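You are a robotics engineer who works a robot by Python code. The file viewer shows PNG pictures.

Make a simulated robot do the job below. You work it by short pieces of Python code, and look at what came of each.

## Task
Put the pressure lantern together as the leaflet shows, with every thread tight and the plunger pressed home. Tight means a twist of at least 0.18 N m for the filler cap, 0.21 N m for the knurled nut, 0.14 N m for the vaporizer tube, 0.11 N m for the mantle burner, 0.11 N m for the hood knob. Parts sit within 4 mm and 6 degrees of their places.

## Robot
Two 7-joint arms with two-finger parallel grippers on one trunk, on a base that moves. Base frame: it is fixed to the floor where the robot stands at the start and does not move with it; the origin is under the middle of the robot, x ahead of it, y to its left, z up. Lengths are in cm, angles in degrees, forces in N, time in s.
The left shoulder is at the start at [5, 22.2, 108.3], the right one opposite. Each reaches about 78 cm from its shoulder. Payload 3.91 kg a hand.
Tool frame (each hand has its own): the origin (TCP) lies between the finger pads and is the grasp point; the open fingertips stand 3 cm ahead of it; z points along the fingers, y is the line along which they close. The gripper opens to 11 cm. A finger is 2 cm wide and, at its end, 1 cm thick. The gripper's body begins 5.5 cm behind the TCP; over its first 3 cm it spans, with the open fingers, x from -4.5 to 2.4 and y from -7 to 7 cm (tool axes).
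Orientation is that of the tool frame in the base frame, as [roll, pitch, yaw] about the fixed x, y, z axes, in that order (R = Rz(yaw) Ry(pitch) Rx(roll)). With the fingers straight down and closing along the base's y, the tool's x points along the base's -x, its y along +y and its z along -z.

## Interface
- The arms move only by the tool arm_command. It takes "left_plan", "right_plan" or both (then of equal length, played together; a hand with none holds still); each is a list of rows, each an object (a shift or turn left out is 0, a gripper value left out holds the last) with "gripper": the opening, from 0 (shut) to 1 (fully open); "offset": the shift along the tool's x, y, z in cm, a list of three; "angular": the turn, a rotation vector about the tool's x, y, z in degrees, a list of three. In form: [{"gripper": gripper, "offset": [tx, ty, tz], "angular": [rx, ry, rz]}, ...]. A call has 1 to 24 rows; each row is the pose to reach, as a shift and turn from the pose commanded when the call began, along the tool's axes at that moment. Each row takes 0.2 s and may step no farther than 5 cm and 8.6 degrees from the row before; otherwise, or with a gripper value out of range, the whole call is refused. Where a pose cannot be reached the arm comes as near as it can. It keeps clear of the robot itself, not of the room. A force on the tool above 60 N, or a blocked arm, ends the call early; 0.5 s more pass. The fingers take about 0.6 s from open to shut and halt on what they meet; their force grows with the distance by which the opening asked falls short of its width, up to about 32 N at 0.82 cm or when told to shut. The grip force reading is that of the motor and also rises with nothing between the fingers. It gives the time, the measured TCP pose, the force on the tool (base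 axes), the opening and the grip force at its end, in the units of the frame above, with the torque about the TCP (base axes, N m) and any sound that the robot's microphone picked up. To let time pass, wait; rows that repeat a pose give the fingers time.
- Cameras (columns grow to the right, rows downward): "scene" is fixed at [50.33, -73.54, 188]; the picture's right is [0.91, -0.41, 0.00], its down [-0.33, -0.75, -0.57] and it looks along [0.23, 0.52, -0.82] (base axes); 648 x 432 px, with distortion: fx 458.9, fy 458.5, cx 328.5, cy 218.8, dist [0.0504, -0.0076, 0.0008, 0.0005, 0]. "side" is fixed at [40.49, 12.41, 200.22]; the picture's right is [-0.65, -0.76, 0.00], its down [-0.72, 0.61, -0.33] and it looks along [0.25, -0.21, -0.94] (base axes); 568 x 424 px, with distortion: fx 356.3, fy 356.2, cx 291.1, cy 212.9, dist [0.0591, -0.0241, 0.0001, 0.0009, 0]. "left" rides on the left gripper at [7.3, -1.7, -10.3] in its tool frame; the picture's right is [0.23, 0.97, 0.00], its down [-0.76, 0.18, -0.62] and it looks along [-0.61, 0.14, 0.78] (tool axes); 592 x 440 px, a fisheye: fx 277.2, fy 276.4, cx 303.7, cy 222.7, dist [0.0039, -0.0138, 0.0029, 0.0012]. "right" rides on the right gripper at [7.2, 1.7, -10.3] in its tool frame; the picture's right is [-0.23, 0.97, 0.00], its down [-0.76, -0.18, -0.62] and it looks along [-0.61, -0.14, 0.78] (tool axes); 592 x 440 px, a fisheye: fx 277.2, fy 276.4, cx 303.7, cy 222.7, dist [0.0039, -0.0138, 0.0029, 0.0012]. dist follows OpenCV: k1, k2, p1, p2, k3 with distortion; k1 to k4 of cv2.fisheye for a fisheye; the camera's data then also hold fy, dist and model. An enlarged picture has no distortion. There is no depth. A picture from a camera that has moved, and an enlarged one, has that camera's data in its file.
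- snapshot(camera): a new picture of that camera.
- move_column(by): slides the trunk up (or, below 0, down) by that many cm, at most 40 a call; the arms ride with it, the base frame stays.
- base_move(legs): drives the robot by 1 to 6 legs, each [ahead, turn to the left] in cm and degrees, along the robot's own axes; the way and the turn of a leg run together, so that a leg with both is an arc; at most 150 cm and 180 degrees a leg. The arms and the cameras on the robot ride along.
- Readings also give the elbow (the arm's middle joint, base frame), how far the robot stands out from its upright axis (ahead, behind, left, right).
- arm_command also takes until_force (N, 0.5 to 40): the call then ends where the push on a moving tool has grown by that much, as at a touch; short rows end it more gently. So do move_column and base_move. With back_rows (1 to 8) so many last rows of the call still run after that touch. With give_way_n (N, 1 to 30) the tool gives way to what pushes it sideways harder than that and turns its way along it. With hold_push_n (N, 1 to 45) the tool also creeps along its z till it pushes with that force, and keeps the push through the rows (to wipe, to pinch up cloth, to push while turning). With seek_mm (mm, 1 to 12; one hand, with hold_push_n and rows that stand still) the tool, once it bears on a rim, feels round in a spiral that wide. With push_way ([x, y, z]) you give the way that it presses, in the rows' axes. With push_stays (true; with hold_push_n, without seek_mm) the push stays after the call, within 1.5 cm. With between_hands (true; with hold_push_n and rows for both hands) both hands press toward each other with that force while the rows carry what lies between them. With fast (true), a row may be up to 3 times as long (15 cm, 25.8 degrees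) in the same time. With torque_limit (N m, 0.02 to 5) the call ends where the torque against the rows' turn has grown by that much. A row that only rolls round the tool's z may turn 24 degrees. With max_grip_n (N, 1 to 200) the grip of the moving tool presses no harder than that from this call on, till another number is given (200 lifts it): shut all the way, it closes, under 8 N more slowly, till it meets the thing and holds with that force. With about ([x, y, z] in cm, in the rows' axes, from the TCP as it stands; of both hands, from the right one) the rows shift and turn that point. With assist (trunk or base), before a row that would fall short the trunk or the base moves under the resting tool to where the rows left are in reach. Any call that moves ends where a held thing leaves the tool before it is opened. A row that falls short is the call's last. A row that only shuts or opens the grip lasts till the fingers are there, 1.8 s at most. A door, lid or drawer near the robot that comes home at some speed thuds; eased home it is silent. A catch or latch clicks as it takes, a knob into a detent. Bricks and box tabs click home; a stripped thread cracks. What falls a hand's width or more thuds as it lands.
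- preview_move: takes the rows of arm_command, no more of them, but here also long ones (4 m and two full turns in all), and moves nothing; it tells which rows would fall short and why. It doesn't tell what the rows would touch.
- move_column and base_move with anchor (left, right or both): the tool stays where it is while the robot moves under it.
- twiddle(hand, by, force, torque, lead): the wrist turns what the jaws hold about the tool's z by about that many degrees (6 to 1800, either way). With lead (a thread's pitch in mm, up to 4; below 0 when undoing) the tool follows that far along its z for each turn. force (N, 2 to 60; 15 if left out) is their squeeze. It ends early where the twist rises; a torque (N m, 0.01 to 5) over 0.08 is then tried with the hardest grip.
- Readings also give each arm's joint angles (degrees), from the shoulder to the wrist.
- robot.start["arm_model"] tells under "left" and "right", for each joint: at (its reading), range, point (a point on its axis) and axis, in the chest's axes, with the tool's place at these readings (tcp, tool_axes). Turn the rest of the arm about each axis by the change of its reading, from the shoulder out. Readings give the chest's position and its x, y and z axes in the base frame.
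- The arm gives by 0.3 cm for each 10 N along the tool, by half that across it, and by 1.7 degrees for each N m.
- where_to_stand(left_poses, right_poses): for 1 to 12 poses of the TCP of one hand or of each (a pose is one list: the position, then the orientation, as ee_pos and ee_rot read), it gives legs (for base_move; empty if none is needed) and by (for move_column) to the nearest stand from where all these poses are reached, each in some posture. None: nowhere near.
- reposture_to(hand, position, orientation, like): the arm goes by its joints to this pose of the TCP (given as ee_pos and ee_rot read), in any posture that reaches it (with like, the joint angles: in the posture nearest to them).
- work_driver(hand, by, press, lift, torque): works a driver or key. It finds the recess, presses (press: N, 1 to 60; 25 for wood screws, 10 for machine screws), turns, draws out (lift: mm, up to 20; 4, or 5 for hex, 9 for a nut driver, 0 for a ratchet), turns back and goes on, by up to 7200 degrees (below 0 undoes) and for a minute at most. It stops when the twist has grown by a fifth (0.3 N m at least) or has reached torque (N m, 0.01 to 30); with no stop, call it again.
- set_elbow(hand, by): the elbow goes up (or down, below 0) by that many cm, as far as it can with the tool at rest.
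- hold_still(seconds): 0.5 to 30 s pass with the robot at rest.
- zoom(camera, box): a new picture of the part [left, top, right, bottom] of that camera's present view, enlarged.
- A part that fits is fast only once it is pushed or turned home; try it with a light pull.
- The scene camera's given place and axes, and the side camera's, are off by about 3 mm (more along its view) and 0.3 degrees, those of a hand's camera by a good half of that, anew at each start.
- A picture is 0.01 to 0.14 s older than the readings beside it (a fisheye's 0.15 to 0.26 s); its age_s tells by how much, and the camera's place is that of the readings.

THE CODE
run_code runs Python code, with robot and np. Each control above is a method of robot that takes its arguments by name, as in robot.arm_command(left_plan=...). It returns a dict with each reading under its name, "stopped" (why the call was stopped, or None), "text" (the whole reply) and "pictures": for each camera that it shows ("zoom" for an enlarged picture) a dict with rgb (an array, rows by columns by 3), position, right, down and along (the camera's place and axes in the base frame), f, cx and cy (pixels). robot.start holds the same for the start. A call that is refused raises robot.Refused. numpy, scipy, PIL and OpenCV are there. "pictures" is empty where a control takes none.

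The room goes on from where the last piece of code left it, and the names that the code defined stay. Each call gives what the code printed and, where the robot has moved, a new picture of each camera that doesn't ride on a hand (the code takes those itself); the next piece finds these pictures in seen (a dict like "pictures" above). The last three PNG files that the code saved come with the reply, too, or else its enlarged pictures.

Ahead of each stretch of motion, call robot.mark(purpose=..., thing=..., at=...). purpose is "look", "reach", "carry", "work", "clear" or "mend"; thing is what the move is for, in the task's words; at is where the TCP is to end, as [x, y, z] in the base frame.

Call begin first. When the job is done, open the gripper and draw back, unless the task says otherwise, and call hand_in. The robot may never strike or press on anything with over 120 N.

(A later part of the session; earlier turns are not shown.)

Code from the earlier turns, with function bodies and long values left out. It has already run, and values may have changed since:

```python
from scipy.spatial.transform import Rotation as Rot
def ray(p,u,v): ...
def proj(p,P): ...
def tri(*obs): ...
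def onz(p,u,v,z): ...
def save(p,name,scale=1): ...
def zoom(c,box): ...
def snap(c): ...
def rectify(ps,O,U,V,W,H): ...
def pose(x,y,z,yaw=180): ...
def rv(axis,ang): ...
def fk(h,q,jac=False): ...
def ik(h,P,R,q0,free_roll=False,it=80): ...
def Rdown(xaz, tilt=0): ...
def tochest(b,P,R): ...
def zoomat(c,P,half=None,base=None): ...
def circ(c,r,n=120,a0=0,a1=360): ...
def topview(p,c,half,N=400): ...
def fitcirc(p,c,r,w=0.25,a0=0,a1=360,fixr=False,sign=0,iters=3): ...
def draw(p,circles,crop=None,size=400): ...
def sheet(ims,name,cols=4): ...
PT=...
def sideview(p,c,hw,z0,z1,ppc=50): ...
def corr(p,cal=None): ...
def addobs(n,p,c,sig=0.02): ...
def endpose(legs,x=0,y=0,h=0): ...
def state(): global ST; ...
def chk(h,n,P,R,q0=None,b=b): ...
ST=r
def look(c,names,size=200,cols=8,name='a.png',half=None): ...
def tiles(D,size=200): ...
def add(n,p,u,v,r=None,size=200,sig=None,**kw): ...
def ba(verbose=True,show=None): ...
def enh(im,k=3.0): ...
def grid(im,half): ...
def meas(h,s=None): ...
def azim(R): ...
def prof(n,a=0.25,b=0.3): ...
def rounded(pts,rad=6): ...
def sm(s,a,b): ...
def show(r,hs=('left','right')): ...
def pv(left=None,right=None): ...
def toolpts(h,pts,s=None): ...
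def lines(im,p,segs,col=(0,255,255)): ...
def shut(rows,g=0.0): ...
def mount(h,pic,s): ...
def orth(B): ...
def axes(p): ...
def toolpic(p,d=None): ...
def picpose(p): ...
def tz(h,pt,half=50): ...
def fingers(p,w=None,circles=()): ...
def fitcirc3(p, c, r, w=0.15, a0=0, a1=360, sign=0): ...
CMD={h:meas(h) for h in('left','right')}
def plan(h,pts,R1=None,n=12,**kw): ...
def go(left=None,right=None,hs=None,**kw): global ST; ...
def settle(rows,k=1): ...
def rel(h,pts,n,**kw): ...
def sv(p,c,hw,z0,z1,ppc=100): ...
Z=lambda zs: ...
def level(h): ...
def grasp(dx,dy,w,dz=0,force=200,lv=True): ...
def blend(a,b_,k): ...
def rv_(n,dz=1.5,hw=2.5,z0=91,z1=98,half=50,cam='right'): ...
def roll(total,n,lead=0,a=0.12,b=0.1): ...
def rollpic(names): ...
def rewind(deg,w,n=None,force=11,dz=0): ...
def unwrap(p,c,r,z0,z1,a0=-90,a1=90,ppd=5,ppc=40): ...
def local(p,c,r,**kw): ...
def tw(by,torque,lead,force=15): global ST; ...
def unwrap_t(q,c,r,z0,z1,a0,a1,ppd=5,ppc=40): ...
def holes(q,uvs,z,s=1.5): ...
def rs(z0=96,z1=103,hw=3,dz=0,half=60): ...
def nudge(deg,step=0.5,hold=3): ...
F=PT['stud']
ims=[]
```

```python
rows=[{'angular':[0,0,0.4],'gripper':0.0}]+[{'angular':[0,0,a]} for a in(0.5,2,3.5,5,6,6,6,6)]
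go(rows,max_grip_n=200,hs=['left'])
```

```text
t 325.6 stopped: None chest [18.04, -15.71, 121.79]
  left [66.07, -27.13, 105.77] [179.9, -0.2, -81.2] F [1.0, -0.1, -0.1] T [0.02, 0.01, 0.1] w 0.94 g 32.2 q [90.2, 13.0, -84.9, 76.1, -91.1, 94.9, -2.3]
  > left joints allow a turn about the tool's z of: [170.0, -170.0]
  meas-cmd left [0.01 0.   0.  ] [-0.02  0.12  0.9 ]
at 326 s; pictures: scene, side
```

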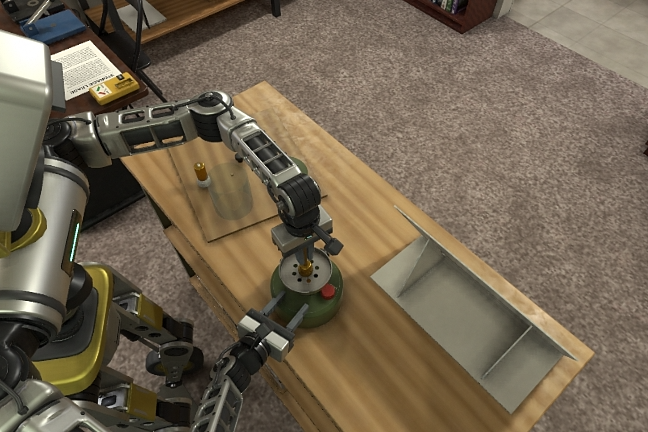

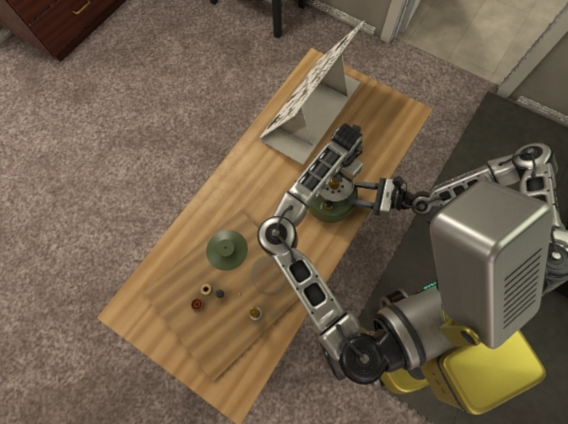

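```python
pa=zoomat('right',PT['stud']+[0,0,0.3],half=45)
nudge(8,step=1.5)
pb=zoomat('right',PT['stud']+[0,0,0.3],half=45)
sheet([unwrap(corr(x),PT['stud']+[-0.01,0.01,0],1.27,98.8,100.9,a0=160,a1=290,ppd=7,ppc=120) for x in(pa,pb)],'b.png',1)
```

```text
t 327.5 stopped: None chest [18.04, -15.71, 121.78]
  left [66.08, -27.12, 105.77] [-180.0, -0.2, -89.2] F [0.9, -0.3, -0.3] T [-0.01, 0.01, 0.19] w 0.93 g 31.9 q [90.2, 13.0, -84.9, 76.1, -91.0, 94.9, -10.3]
  > left joints allow a turn about the tool's z of: [160.0, -180.0]
  meas-cmd left [0.02 0.01 0.  ] [ 0.   -0.01  0.45]
at 328 s; pictures: scene, side, b.png
```

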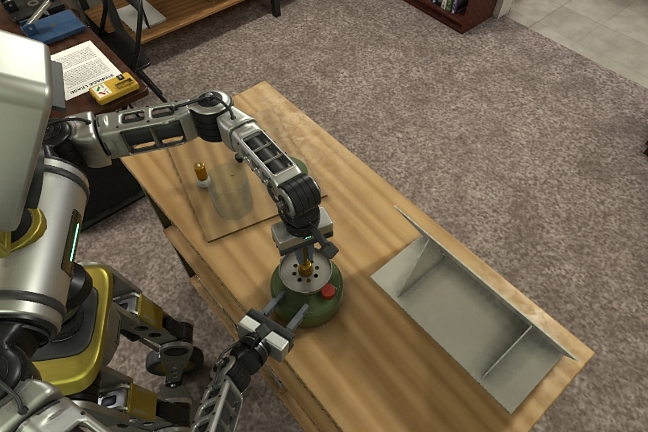

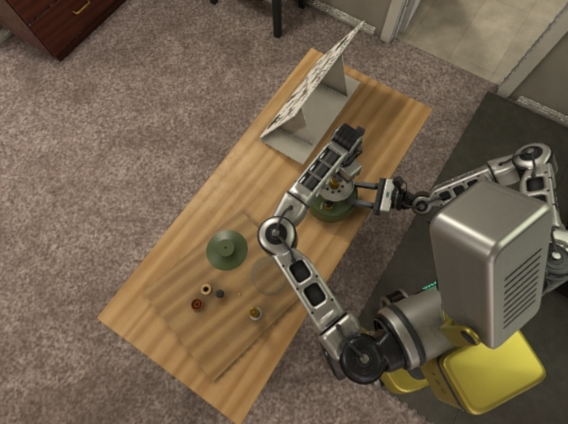

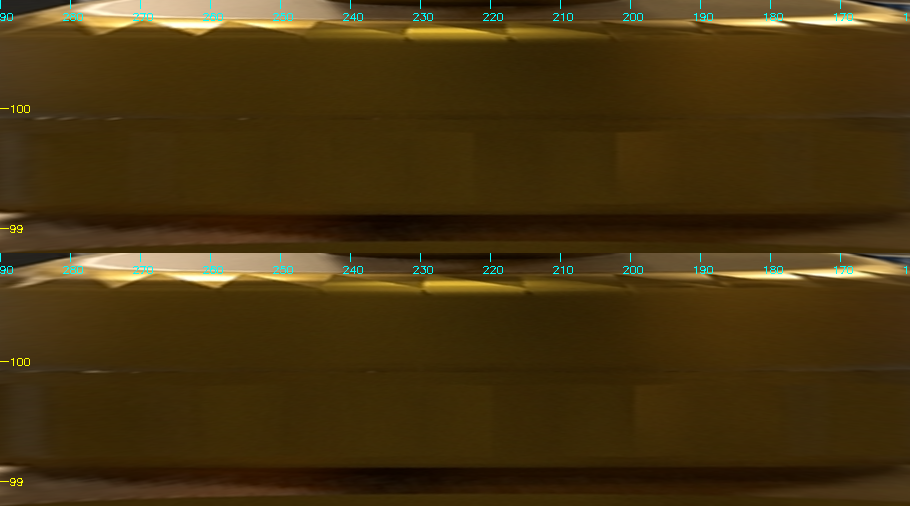

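```python
nudge(7,step=1.5,hold=2)
pc=zoomat('right',PT['stud']+[0,0,0.3],half=45)
sheet([unwrap(corr(x),PT['stud']+[-0.01,0.01,0],1.27,98.8,100.9,a0=160,a1=290,ppd=7,ppc=120) for x in(pa,pb,pc)],'b.png',1)
```

```text
t 329.0 stopped: None chest [18.05, -15.69, 121.78]
  left [66.09, -27.12, 105.77] [-179.9, -0.1, -96.3] F [2.0, 1.2, 0.0] T [-0.01, 0.0, 0.13] w 0.93 g 31.4 q [90.2, 13.0, -84.9, 76.0, -91.0, 94.9, -17.4]
  > left joints allow a turn about the tool's z of: [150.0, -190.0]
  meas-cmd left [0.02 0.01 0.  ] [ 0.09 -0.1   0.31]
at 329 s; pictures: scene, side, b.png
```

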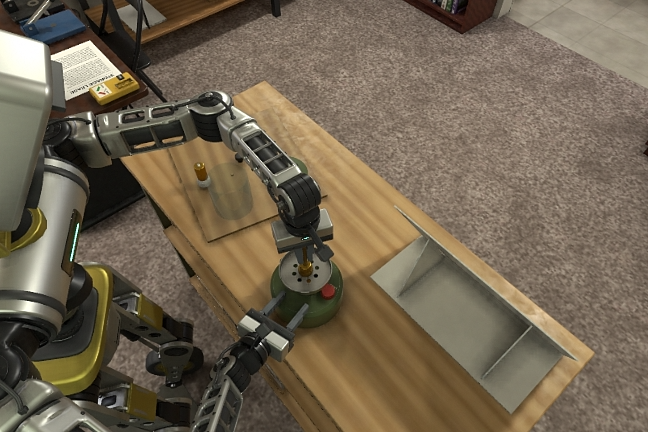

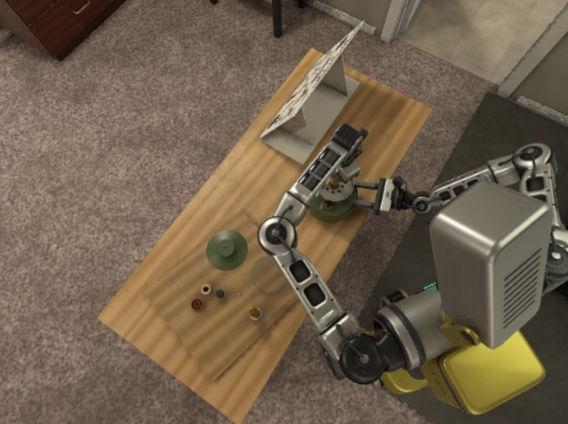

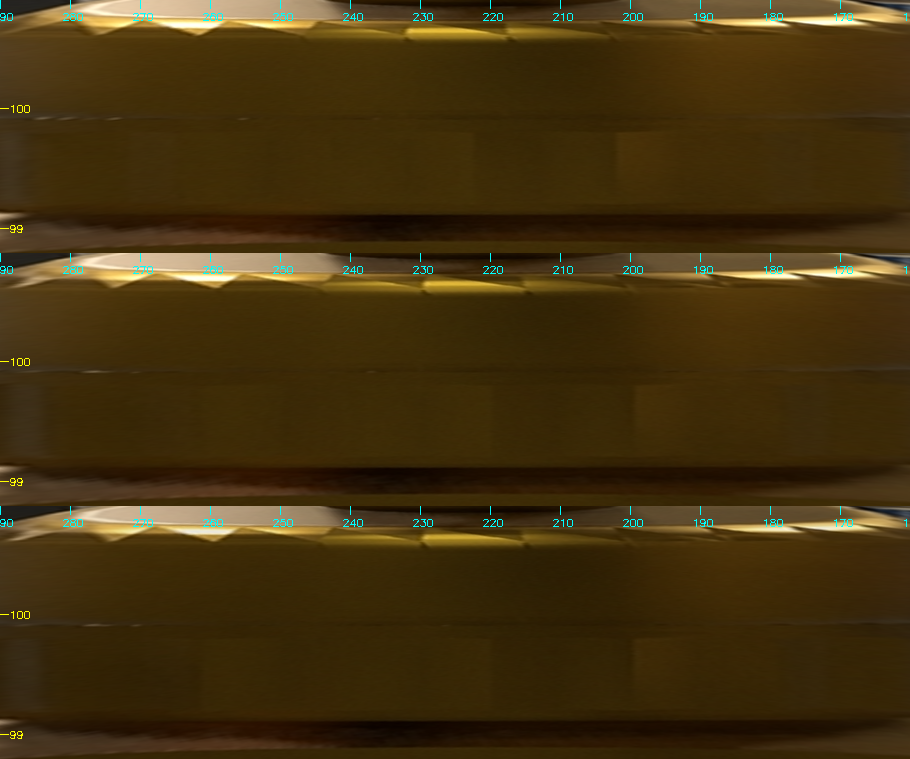

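```python
def custom(h,poses,grips=None):
    P0,R0=CMD[h];rows=[]
    for i,(P,R) in enumerate(poses):
        r={'offset':(R0.T@(P-P0)).round(3).tolist(),'angular':Rot.from_matrix(R0.T@R).as_rotvec(degrees=True).round(3).tolist()}
        if grips is not None and grips[i] is not None: r['gripper']=float(grips[i]/11)
        rows.append(r)
    return rows
az=-96.5
AX=np.array([66.07,-27.17,0]) # the hand's commanded centre while it ran the thread
CMD['left']=(np.array([AX[0],AX[1],105.78]),Rdown(az))
ex=np.array([np.cos(np.radians(az)),np.sin(np.radians(az)),0])
poses=[];grips=[]
S=prof(14,0.2,0.3)
for s in S:
    w=sm(s,0,0.62);d=sm(s,0.45,1.0)
    poses.append((AX-ex*1.0*w+[0,0,105.78+(102.42-105.78)*d],Rdown(az,30*w)));grips.append(2.2+1.5*sm(s,0,0.4))
for P,R in poses:
    top=R.T@(AX+[0,0,109.6]-P);print(top.round(1),end=' ')
robot.mark(purpose='reach',thing='vaporizer tube',at=poses[-1][0].tolist())
rows=[{'gripper':2.2/11}]+settle(custom('left',poses,grips));pv(rows)
go(rows,hs=['left'])
p=tz('left',[0,0,2.5],60);save(fingers(p),'a.png',1.3)
save(rs(),'b.png')
```

```text
[ 0.1  0.  -3.8] [ 0.3  0.  -3.8] [ 0.7 -0.  -3.8] [ 1.2  0.  -3.7] [ 1.7  0.  -3.5] [ 2.1 -0.  -3.3] [ 2.6 -0.  -3.3] [ 3.2  0.  -3.6] [ 3.5 -0.  -4.1] [ 3.8 -0.  -4.7] [ 4.1 -0.  -5.1] [ 4.3 -0.  -5.5] [ 4.4 -0.  -5.7] [ 4.5 -0.  -5.7] every row is in reach
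t 332.6 stopped: None chest [18.01, -15.7, 121.79]
  left [66.2, -26.17, 102.34] [179.9, -30.1, -96.3] F [0.3, -0.1, -0.5] T [0.0, 0.03, -0.01] w 3.72 g 0.0 q [75.2, 30.9, -75.4, 91.2, -90.5, 69.3, -24.0]
  > left joints allow a turn about the tool's z of: [140.0, -190.0]
  meas-cmd left [ 0.02  0.01 -0.08] [-0.09  0.1   0.15]
at 333 s; pictures: scene, side, a.png, b.png
```

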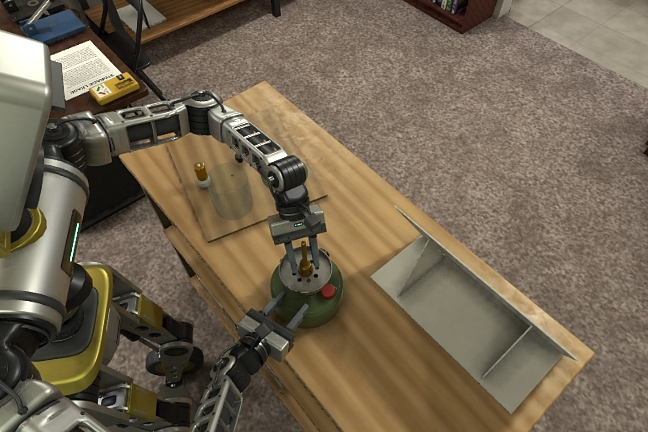

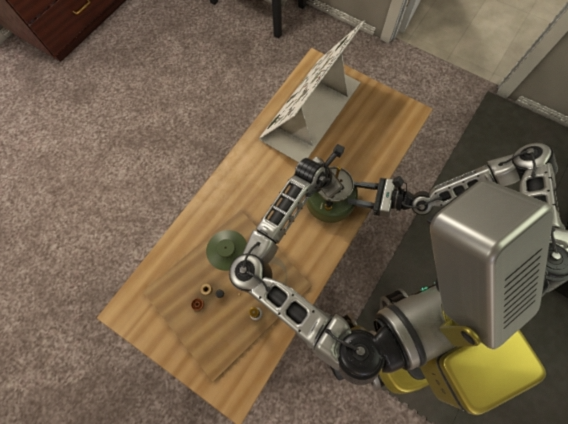

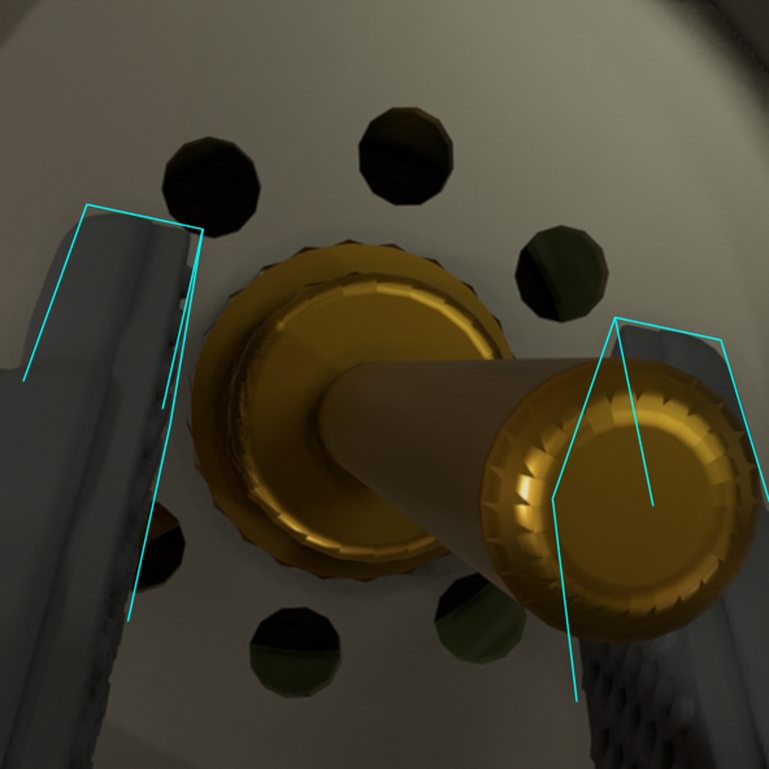

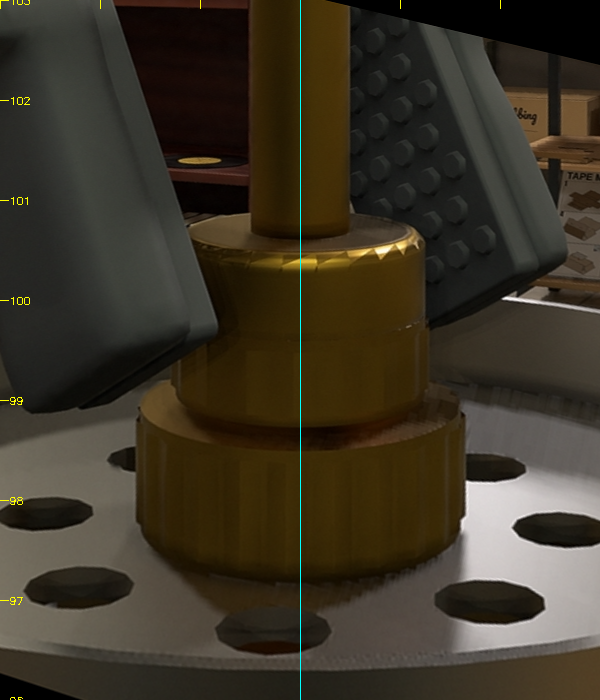

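```python
def levelpic(p,R=None):
    q=toolpic(p);R=meas(p['cam'])[1] if R is None else R
    q['position']=R@q['position']
    for k in('right','down','along'): q[k]=R@q[k]
    return q
q=levelpic(p);P,R=CMD['left']
c,r_,e=fitcirc(q,onz(q,377/1.3,418/1.3,100.62-102.38),1.15,w=0.08);print(c,r_,e,'tool',R.T@c)
c2,r2,e=fitcirc(q,onz(q,360/1.3,410/1.3,98.92-102.38),1.6,w=0.08);print(c2,r2,e,'tool',R.T@c2)
cy=(R.T@c2)[1]
rows=[{'offset':[0,float(cy),0],'gripper':3.1/11},{'offset':[0,float(cy),0],'gripper':0.0},{'offset':[0,float(cy),0]},{'offset':[0,float(cy),0]}]
go(rows,max_grip_n=200,hs=['left'])
rel_ax=(c+c2)/2-R@[0,cy,0];rel_ax[2]=-2.2;print(rel_ax)
def turn_about(deg,step=1.0,hold=3):
    global rel_ax
    P,R=CMD['left'];n=int(np.ceil(deg/step));poses=[]
    for i in range(n):
        Q=rv([0,0,1],-np.radians(deg*(i+1)/n));poses.append((P+rel_ax-Q@rel_ax,Q@R))
    rel_ax=Q@rel_ax
    r=go(settle(custom('left',poses),hold),hs=['left'])
    print('twist about the axis %.3f'%(r['left_ft_torque'][2]+np.cross(-rel_ax/100,r['left_wrist_force'])[2]))
pa=zoomat('right',PT['stud']+[0,0,0.3],half=45)
robot.mark(purpose='work',thing='vaporizer tube',at=CMD['left'][0].tolist())
turn_about(3.5)
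pb=zoomat('right',PT['stud']+[0,0,0.3],half=45)
sheet([unwrap(corr(x),PT['stud']+[-0.01,0.01,0],1.27,98.8,100.9,a0=160,a1=290,ppd=7,ppc=120) for x in(pc,pa,pb)],'b.png',1)
```

```text
[-0.01447171 -1.06112904 -1.76      ] 1.1785814832652755 0.00808190736690104 tool [ 0.03414945 -0.10573363  2.05218383]
[-0.01087919 -1.07516657 -3.46      ] 1.621058404560505 0.011869874662298885 tool [-0.80438095 -0.11114495  3.53105078]
t 334.2 stopped: None chest [17.99, -15.7, 121.78]
  left [66.23, -26.19, 102.38] [179.8, -30.1, -96.3] F [-4.1, 0.2, -0.2] T [0.03, -0.07, 0.03] w 2.43 g 32.4 q [75.2, 30.8, -75.4, 91.0, -90.4, 69.4, -24.2]
  > left joints allow a turn about the tool's z of: [140.0, -190.0]
  meas-cmd left [-0.07 -0.   -0.01] [-0.07  0.17  0.08]
[-0.12310923 -1.05559474 -2.2       ]
t 335.7 stopped: None chest [17.98, -15.7, 121.78]
  left [66.31, -26.13, 102.39] [-179.9, -30.1, -99.8] F [-3.0, 1.0, -0.1] T [0.05, 0.13, 0.09] w 2.4 g 32.4 q [75.1, 30.4, -75.0, 89.6, -88.7, 70.3, -28.8]
  > left joints allow a turn about the tool's z of: [140.0, -200.0]
  meas-cmd left [-0.03  0.07  0.  ] [-0.1  -0.1   0.23]
twist about the axis 0.123
at 336 s; pictures: scene, side, b.png
```

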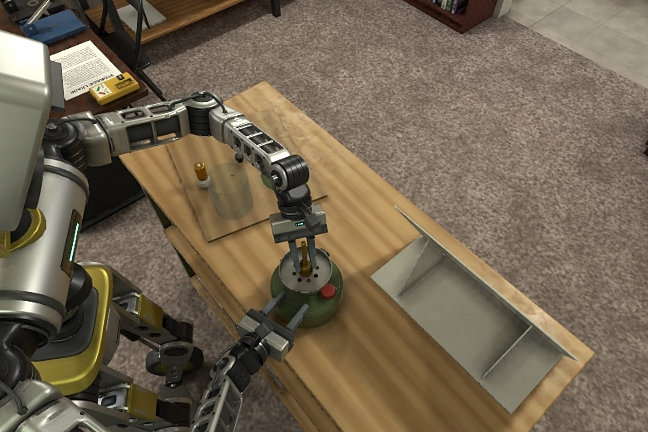

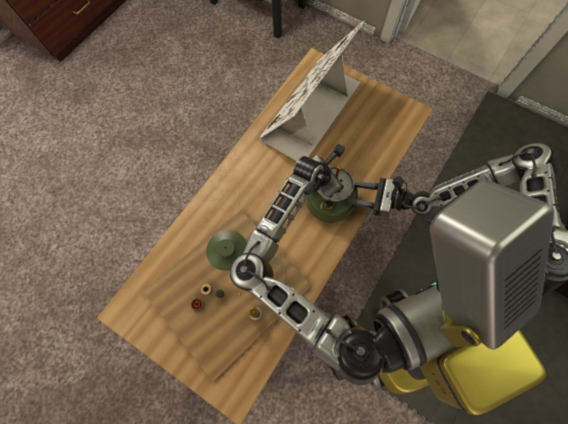

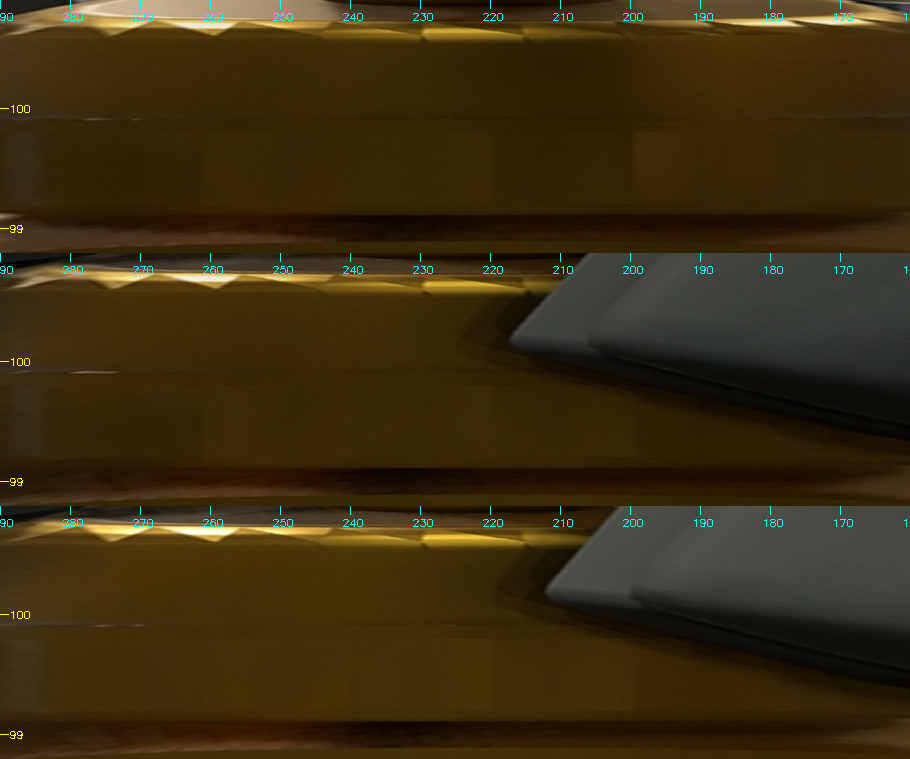

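```python
turn_about(4)
pd_=zoomat('right',PT['stud']+[0,0,0.3],half=45)
sheet([unwrap(corr(x),PT['stud']+[-0.01,0.01,0],1.27,98.8,100.9,a0=160,a1=290,ppd=7,ppc=120) for x in(pb,pd_)],'b.png',1)
```

```text
t 337.2 stopped: None chest [17.97, -15.69, 121.78]
  left [66.34, -26.1, 102.29] [179.7, -30.2, -103.6] F [-4.7, -0.2, -0.3] T [-0.01, -0.02, 0.12] w 2.4 g 32.7 q [75.2, 29.4, -74.6, 87.2, -86.5, 71.9, -34.3]
  > left joints allow a turn about the tool's z of: [130.0, -210.0]
  meas-cmd left [-0.06  0.09 -0.1 ] [-0.11  0.28  0.2 ]
twist about the axis 0.168
at 337 s; pictures: scene, side, b.png
```

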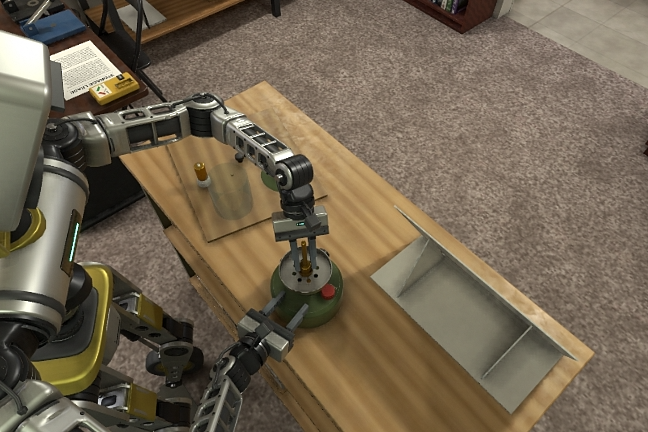

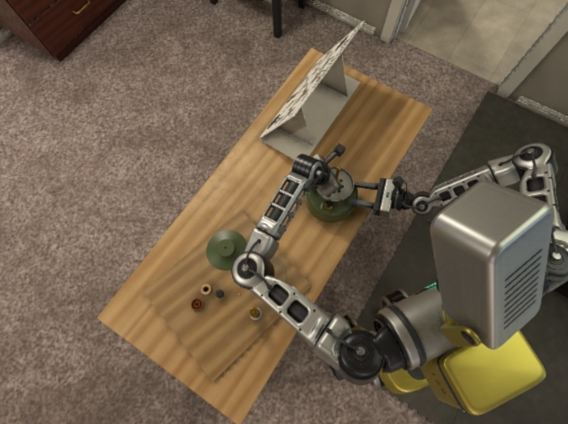

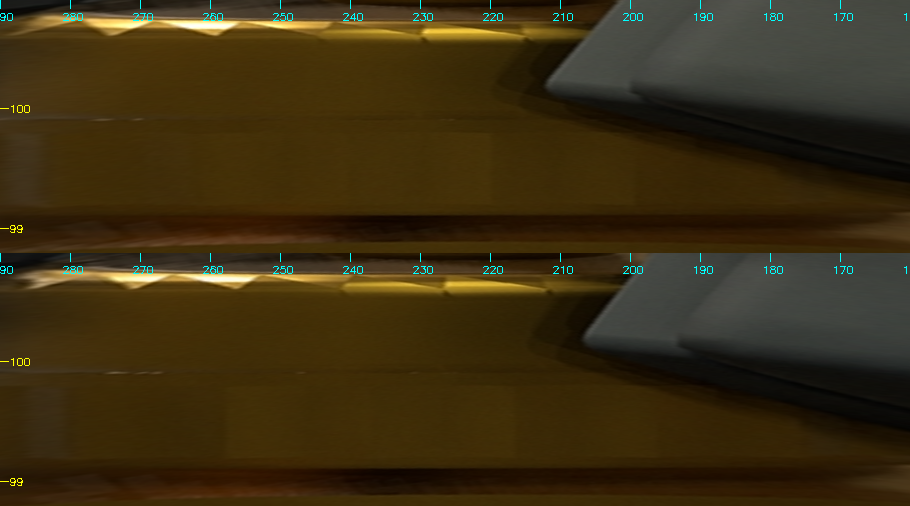

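```python
turn_about(5)
pe=zoomat('right',PT['stud']+[0,0,0.3],half=45)
sheet([unwrap(corr(x),PT['stud']+[-0.01,0.01,0],1.27,98.8,100.9,a0=160,a1=290,ppd=7,ppc=120) for x in(pd_,pe)],'b.png',1)
```

```text
t 338.9 stopped: None chest [17.98, -15.7, 121.78]
  left [66.54, -26.1, 102.47] [179.6, -30.2, -108.7] F [-5.4, 0.7, -1.9] T [-0.02, 0.04, 0.14] w 2.4 g 32.4 q [75.2, 28.2, -74.1, 84.3, -84.2, 74.1, -41.0]
  > left joints allow a turn about the tool's z of: [130.0, -210.0]
  meas-cmd left [0.07 0.08 0.12] [-0.05  0.34  0.03]
twist about the axis 0.197
at 339 s; pictures: scene, side, b.png
```

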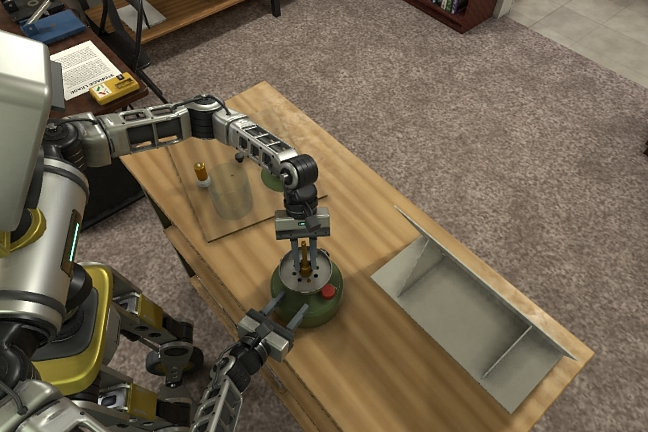

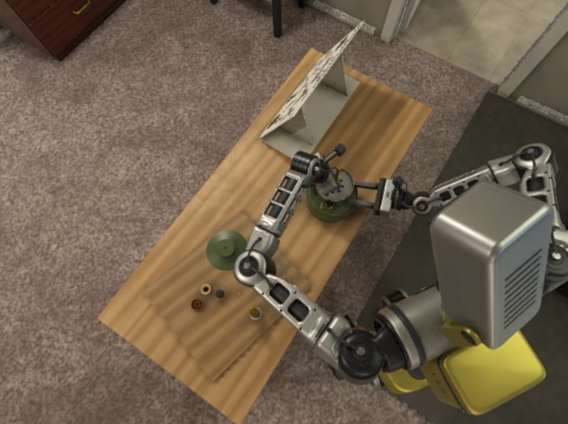

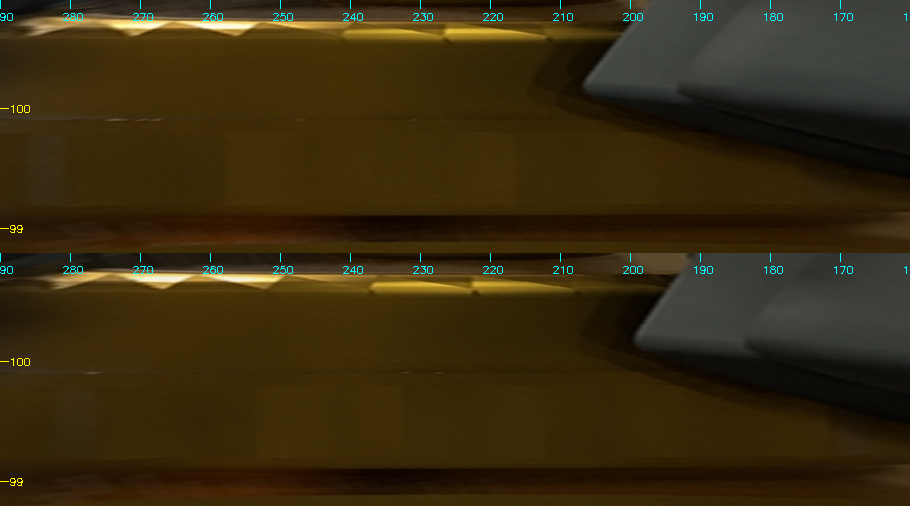

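```python
turn_about(3,hold=2)
P0,R0=CMD['left']
robot.mark(purpose='clear',thing='vaporizer tube',at=(P0+[0,4,6]).tolist())
go([{'gripper':3.8/11}],hs=['left'])
g=PT['cup'];print(g)
b=(18.0,-15.7,-15.8,121.8)
for az in(-110,-70,-50,110):
    q_=chk('left','cup az%d'%az,(g[0],g[1],89.5),Rdown(az,30),ST['left_joint angles'],b)
    q_=chk('left','top az%d'%az,(F[0],F[1],114),Rdown(az,30),ST['left_joint angles'],b)
save(zoomat('scene',g),'a.png',1.3)
```

```text
t 340.0 stopped: None chest [17.99, -15.7, 121.78]
  left [66.58, -26.12, 102.47] [179.7, -30.2, -111.4] F [-4.5, 0.7, -1.0] T [0.06, 0.15, 0.23] w 2.4 g 31.6 q [75.3, 27.5, -73.9, 82.8, -83.1, 75.3, -44.5]
  > left joints allow a turn about the tool's z of: [120.0, -220.0]
  meas-cmd left [0.03 0.05 0.08] [-0.06  0.23  0.38]
twist about the axis 0.277
t 341.5 stopped: None chest [18.01, -15.7, 121.79]
  left [66.45, -26.37, 102.44] [179.8, -30.2, -111.4] F [0.1, 0.1, 0.1] T [0.0, -0.01, -0.01] w 3.79 g 0.0 q [75.4, 27.5, -73.9, 82.8, -83.2, 75.3, -44.4]
  > left joints allow a turn about the tool's z of: [120.0, -220.0]
  meas-cmd left [-0.11 -0.21  0.02] [-0.09  0.13  0.39]
[66.68527254 27.89939042 87.13757389]
left cup az-110 [  52.   75.  -73.   50.  -58.   86. -128.] err 0.0 margin 29.0 elbow [ 44.  29. 116.]
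left top az-110 [ 99.  27. -87.  81. -64.  75. -40.] err 0.0 margin 40.0 elbow [ 58.   8. 126.]
left cup az-70 [ 38.  89. -70.  71. -43.  57. -95.] err 0.0 margin 58.0 elbow [ 39.  32. 120.]
left top az-70 [100.  30. -86.  97. -88.  68.  15.] err 0.0 margin 47.0 elbow [ 58.  10. 126.]
left cup az-50 [ 36.  95. -73.  81. -42.  40. -76.] err 0.0 margin 52.0 elbow [ 37.  33. 123.]
left top az-50 [104.  28. -91. 101. -96.  70.  42.] err 0.0 margin 43.0 elbow [ 58.   9. 128.]
left cup az110 [  98.   70. -132.   83. -103.   79. -172.] err 15.31 margin 15.0 elbow [ 47.  28. 122.]
left top az110 [ 104.  -17. -106.   25.  -72.  115. -172.] err 8.95 margin 0.0 elbow [ 52. -13. 128.]
at 342 s; pictures: scene, side, a.png
```

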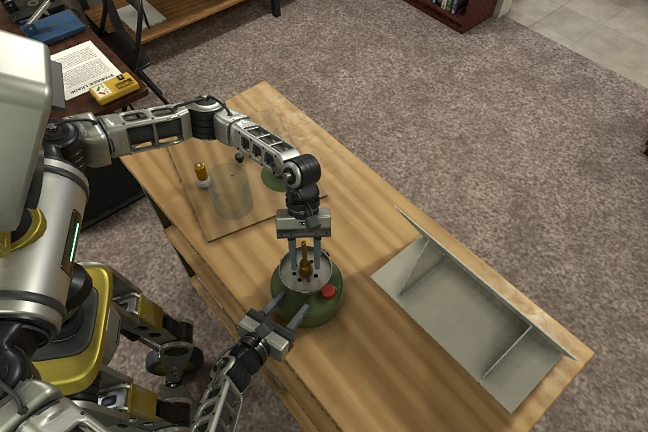

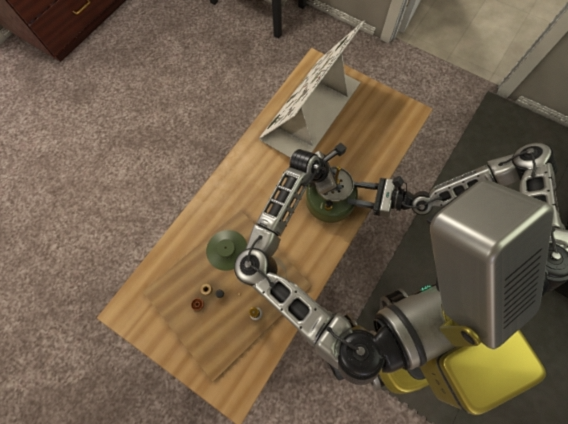

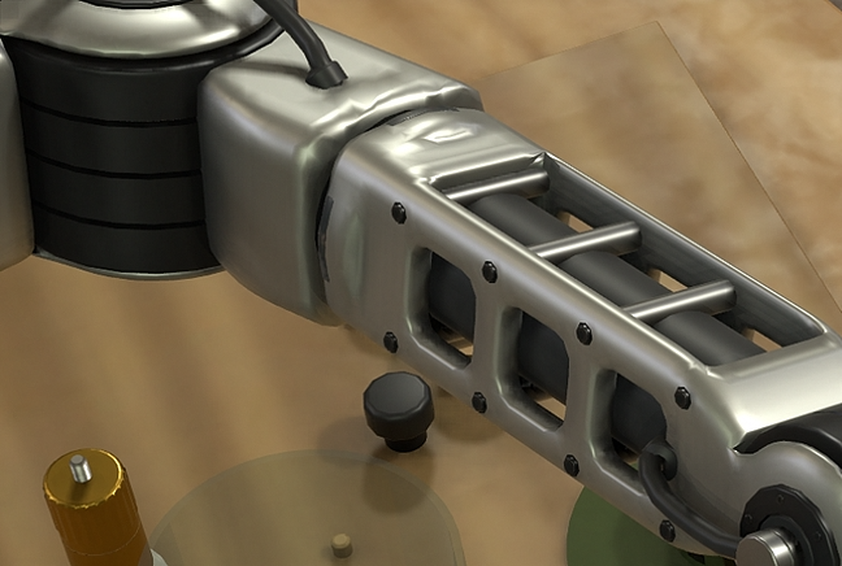

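```python
P0,R0=CMD['left'];az=-70;ex=np.array([np.cos(np.radians(az)),np.sin(np.radians(az)),0]);R1=Rdown(az,25)
tgt=np.array([g[0],g[1],89.25])-0.65*ex
robot.mark(purpose='reach',thing='preheater cup',at=tgt.tolist())
rows=plan('left',[P0+[1.8,4.6,3.2],(68,12,104),(tgt[0],tgt[1]+0.5,99),tgt],R1,23,turn=41,rspan=(0.12,0.8),grip=5.2,gspan=(0.1,0.5),rad=4)
for P,R in plan.poses: print(P.round(1),end='')
pv(rows)
go(settle(rows),hs=['left'])
p=tz('left',[0,0,2.5],60);q=levelpic(p);R=meas('left')[1]
zt=87.14-(meas('left')[0][2]+picpose(p)[0][2]+CMD['left'][0][2])/3
c,r_,e=fitcirc(q,0.65*ex+[0,0,zt],0.55,w=0.12,sign=1);print('hole',c,r_,e,'tool',R.T@c)
c2,r2,e=fitcirc(q,c,1.8,w=0.08,sign=-1);print('outer',c2,r2,e,'tool',R.T@c2,'along ex',c2@ex)
save(draw(q,[(c,r_),(c2,r2)],size=800),'a.png')
save(zoomat('scene',g),'b.png',1.3)
```

```text
left len 65.6 maxstep 3.60 cm 4.1 deg
[ 66.7 -25.9 102.7][ 67.1 -24.8 103.4][ 67.7 -23.  104.5][ 68.2 -20.3 105.3][ 68.3 -17.  105.4][ 68.2 -13.4 105.2][ 68.2  -9.8 105.1][ 68.2  -6.2 104.9][ 68.1  -2.6 104.7][ 68.1   1.  104.5][ 68.1   4.6 104.4][ 68.    8.2 104.2][ 67.9  11.7 103.8][ 67.7  15.3 103. ][ 67.4  18.7 102. ][ 67.1  22.1 101. ][ 66.8  25.5 100. ][66.5 28.2 98. ][66.5 28.8 95.2][66.5 28.7 92.7][66.5 28.6 90.8][66.5 28.5 89.6][66.5 28.5 89.2]every row is in reach
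t 346.4 stopped: None chest [18.02, -15.7, 121.79]
  left [66.73, 28.45, 89.24] [-179.9, -24.9, -70.6] F [0.2, -0.1, -0.5] T [0.01, -0.04, 0.02] w 5.2 g 0.1 q [47.2, 88.7, -78.6, 71.3, -50.7, 56.7, -90.3]
  > left joints allow a turn about the tool's z of: [80.0, -260.0]
  meas-cmd left [ 0.27 -0.06 -0.01] [ 0.12 -0.05 -0.56]
hole [ 0.13544693 -0.66247383 -2.0912585 ] 0.4710979777135084 0.017540325100413808 tool [-0.27291081  0.09609419  2.17873018]
outer [ 0.04126328 -0.66997707 -2.0912585 ] 1.8030127275899896 0.024244530649876975 tool [-0.29486755  0.1874047   2.16837881] along ex 0.643685379359542
at 346 s; pictures: scene, side, a.png, b.png
```

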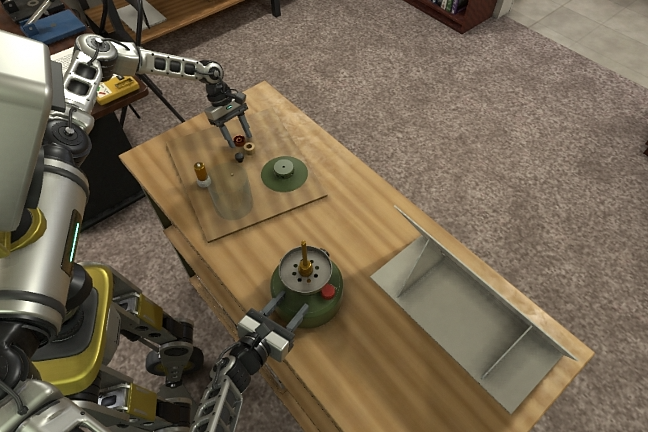

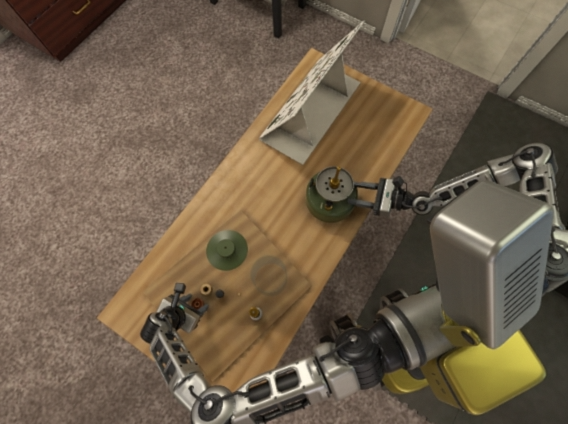

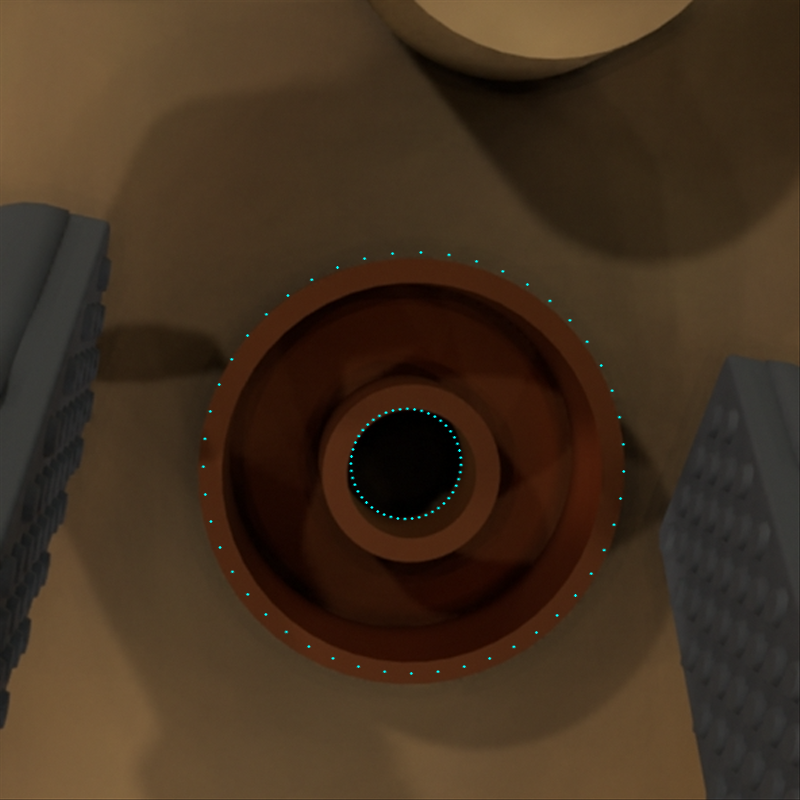

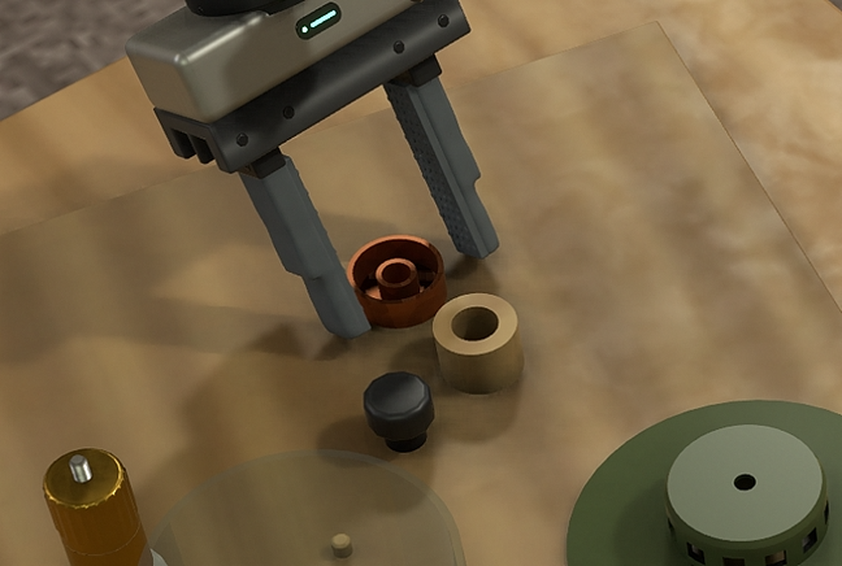

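```python
d=R.T@(np.array([0,0,-0.1])-0.05*ex)+[0,0.17,0]
grasp(d[0],d[1],4.4,dz=d[2],force=24,lv=False)
p0=tz('left',[0,0,2.5],60)
robot.mark(purpose='carry',thing='preheater cup',at=[66.0,-26.6,103.9])
rows=plan('left',[CMD['left'][0]+[0,0,1.0]],None,3);go(settle(rows),hs=['left'])
p=tz('left',[0,0,2.5],60);q=levelpic(p);R=meas('left')[1]
c,r_,e=fitcirc(q,0.63*ex+[0,0,-2.0],0.76,w=0.1,sign=-1);print('ring',c,r_,e,'tool',R.T@c)
c2,r2,e=fitcirc(q,c,1.6,w=0.08,sign=1);print('inner wall',c2,r2,e,'tool',R.T@c2,'along ex',c2@ex)
sheet([draw(levelpic(p0),[(c,r_),(c2,r2)],size=600),draw(q,[(c,r_),(c2,r2)],size=600)],'a.png',2)
```

```text
t 347.7 stopped: None chest [18.01, -15.7, 121.78]
  left [66.64, 28.57, 89.21] [-179.8, -24.9, -70.6] F [-0.2, 0.4, -0.5] T [-0.01, -0.02, -0.03] w 3.57 g 21.3 q [46.9, 89.0, -78.7, 71.9, -50.5, 56.2, -90.4]
  > left joints allow a turn about the tool's z of: [80.0, -260.0]
  meas-cmd left [0.26 0.09 0.06] [ 0.14 -0.13 -0.46]
left len 1.0 maxstep 0.42 cm 0.0 deg
t 348.6 stopped: None chest [18.01, -15.7, 121.78]
  left [66.59, 28.5, 90.21] [-179.7, -25.0, -70.5] F [0.2, 0.3, -0.7] T [-0.03, -0.03, -0.01] w 3.56 g 21.3 q [47.5, 90.2, -77.9, 73.1, -51.3, 57.1, -89.3]
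  > left joints allow a turn about the tool's z of: [80.0, -260.0]
  meas-cmd left [ 0.12 -0.01  0.04] [ 0.06 -0.24 -0.27]
ring [ 0.21715402 -0.54050645 -2.        ] 0.7810048931590682 0.0024699064909299573 tool [-0.31777327 -0.01349467  2.05867461]
inner wall [ 0.18851388 -0.52294808 -2.        ] 1.6655360960083951 0.0020632867160325927 tool [-0.34143835  0.00758354  2.04752888] along ex 0.5558859955198622
at 349 s; pictures: scene, side, a.png
```

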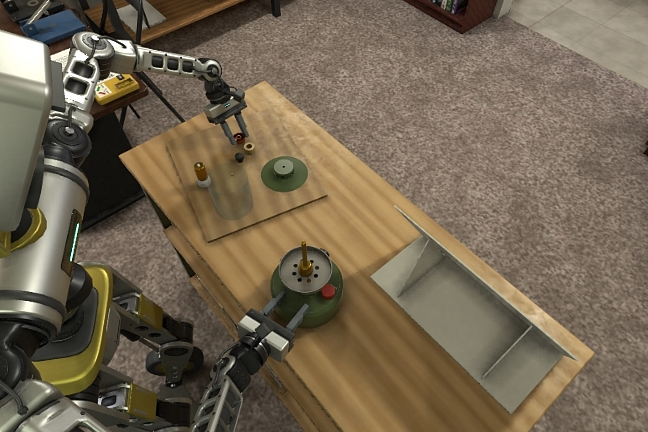

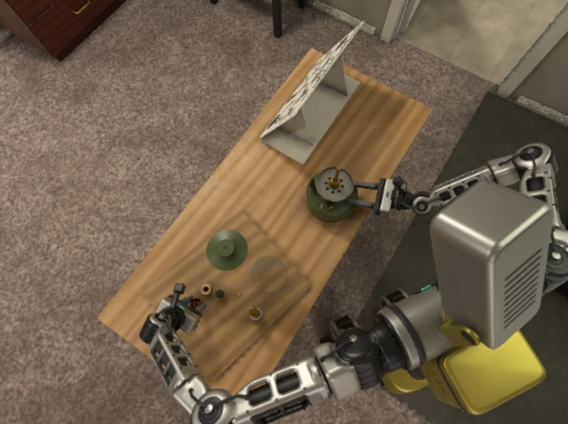

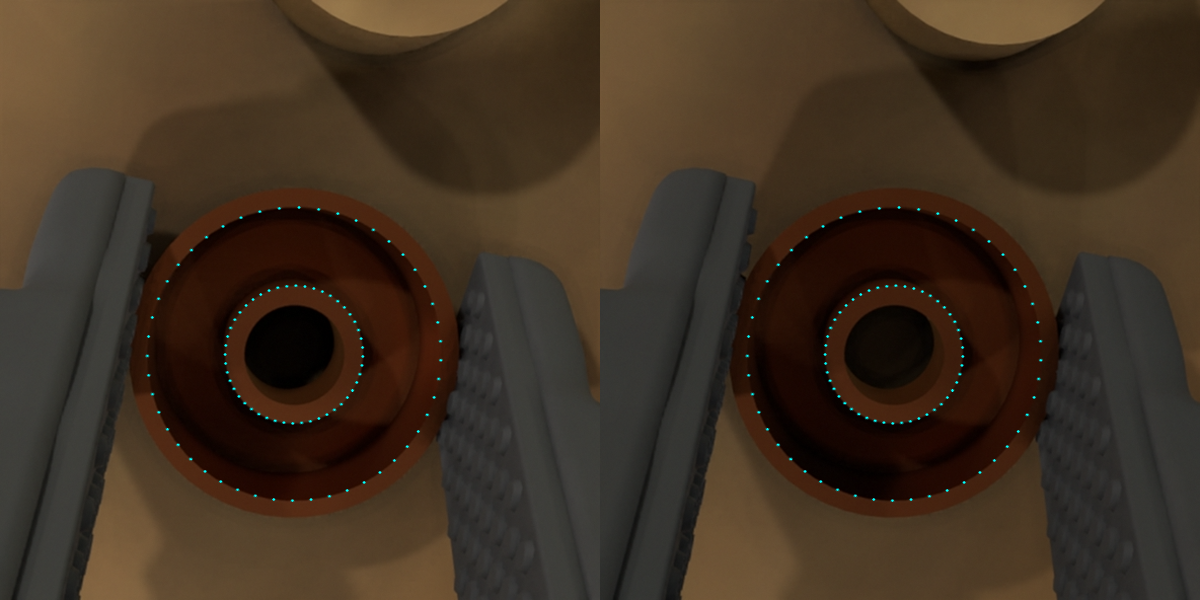

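```python
P0,R0=CMD['left'];cup_rel=np.array([0.2,-0.53,-2.0]);F=PT['stud']
tgt=np.array([F[0],F[1],113.4])-cup_rel*[1,1,0]
rows=plan('left',[P0+[0,0,8],(68.5,8,107),(tgt[0]+0.5,tgt[1]+9,115.3),(tgt[0],tgt[1],115.3),tgt],R1,23,rad=4)
for P,R in plan.poses: print(P.round(1),end='')
pv(rows)
go(settle(rows))
p=tz('left',[0,0,3],50);q=levelpic(p);R=meas('left')[1]
c,r_,e=fitcirc(q,cup_rel,0.78,w=0.08,sign=-1);print('ring',c,r_,e)
save(draw(q,[(c,r_)],size=900),'a.png')
TIP=np.array([F[0],F[1],109.6]);ps=zoomat('scene',TIP)
save(sv(corr(ps),TIP,3,105,114),'b.png')
```

```text
left len 66.6 maxstep 3.65 cm 0.0 deg
[66.5 28.5 90.7][66.5 28.5 92.1][66.5 28.5 94.3][66.6 27.9 97.1][66.8 25.5 99.4][ 67.1  22.2 100.9][ 67.4  18.9 102.3][ 67.8  15.5 103.8][ 68.1  12.2 105.2][ 68.3   8.8 106.6][ 68.3   5.4 107.8][ 68.    1.9 109. ][ 67.7  -1.5 110.1][ 67.4  -5.  111.2][ 67.1  -8.5 112.3][ 66.8 -11.9 113.4][ 66.5 -15.4 114.5][ 66.3 -18.7 115.1][ 66.1 -21.8 115.3][ 66.  -24.3 115.2][ 65.9 -26.1 114.7][ 65.8 -26.7 113.8][ 65.8 -26.7 113.4]every row is in reach
t 353.5 stopped: None chest [18.13, -15.71, 121.8]
  left [65.66, -26.59, 113.53] [-180.0, -25.2, -70.3] F [0.1, 0.8, 0.0] T [-0.05, 0.01, 0.0] w 3.56 g 22.0 q [87.4, 26.6, -69.9, 95.9, -96.5, 84.5, 13.6]
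  right [59.53, -32.51, 94.13] [179.8, -75.9, 34.3] F [0.2, 0.3, 10.3] T [0.3, -0.11, -0.02] w 5.01 g 0.1 q [76.9, 43.9, -123.1, 112.2, -57.1, -33.5, -49.3]
  > left joints allow a turn about the tool's z of: [180.0, -160.0]
  meas-cmd left [-0.18  0.1   0.13] [-0.19 -0.07 -0.3 ]
ring [ 0.21160779 -0.55493102 -2.        ] 0.7798926965044912 0.00013691055375977964
at 354 s; pictures: scene, side, a.png, b.png
```

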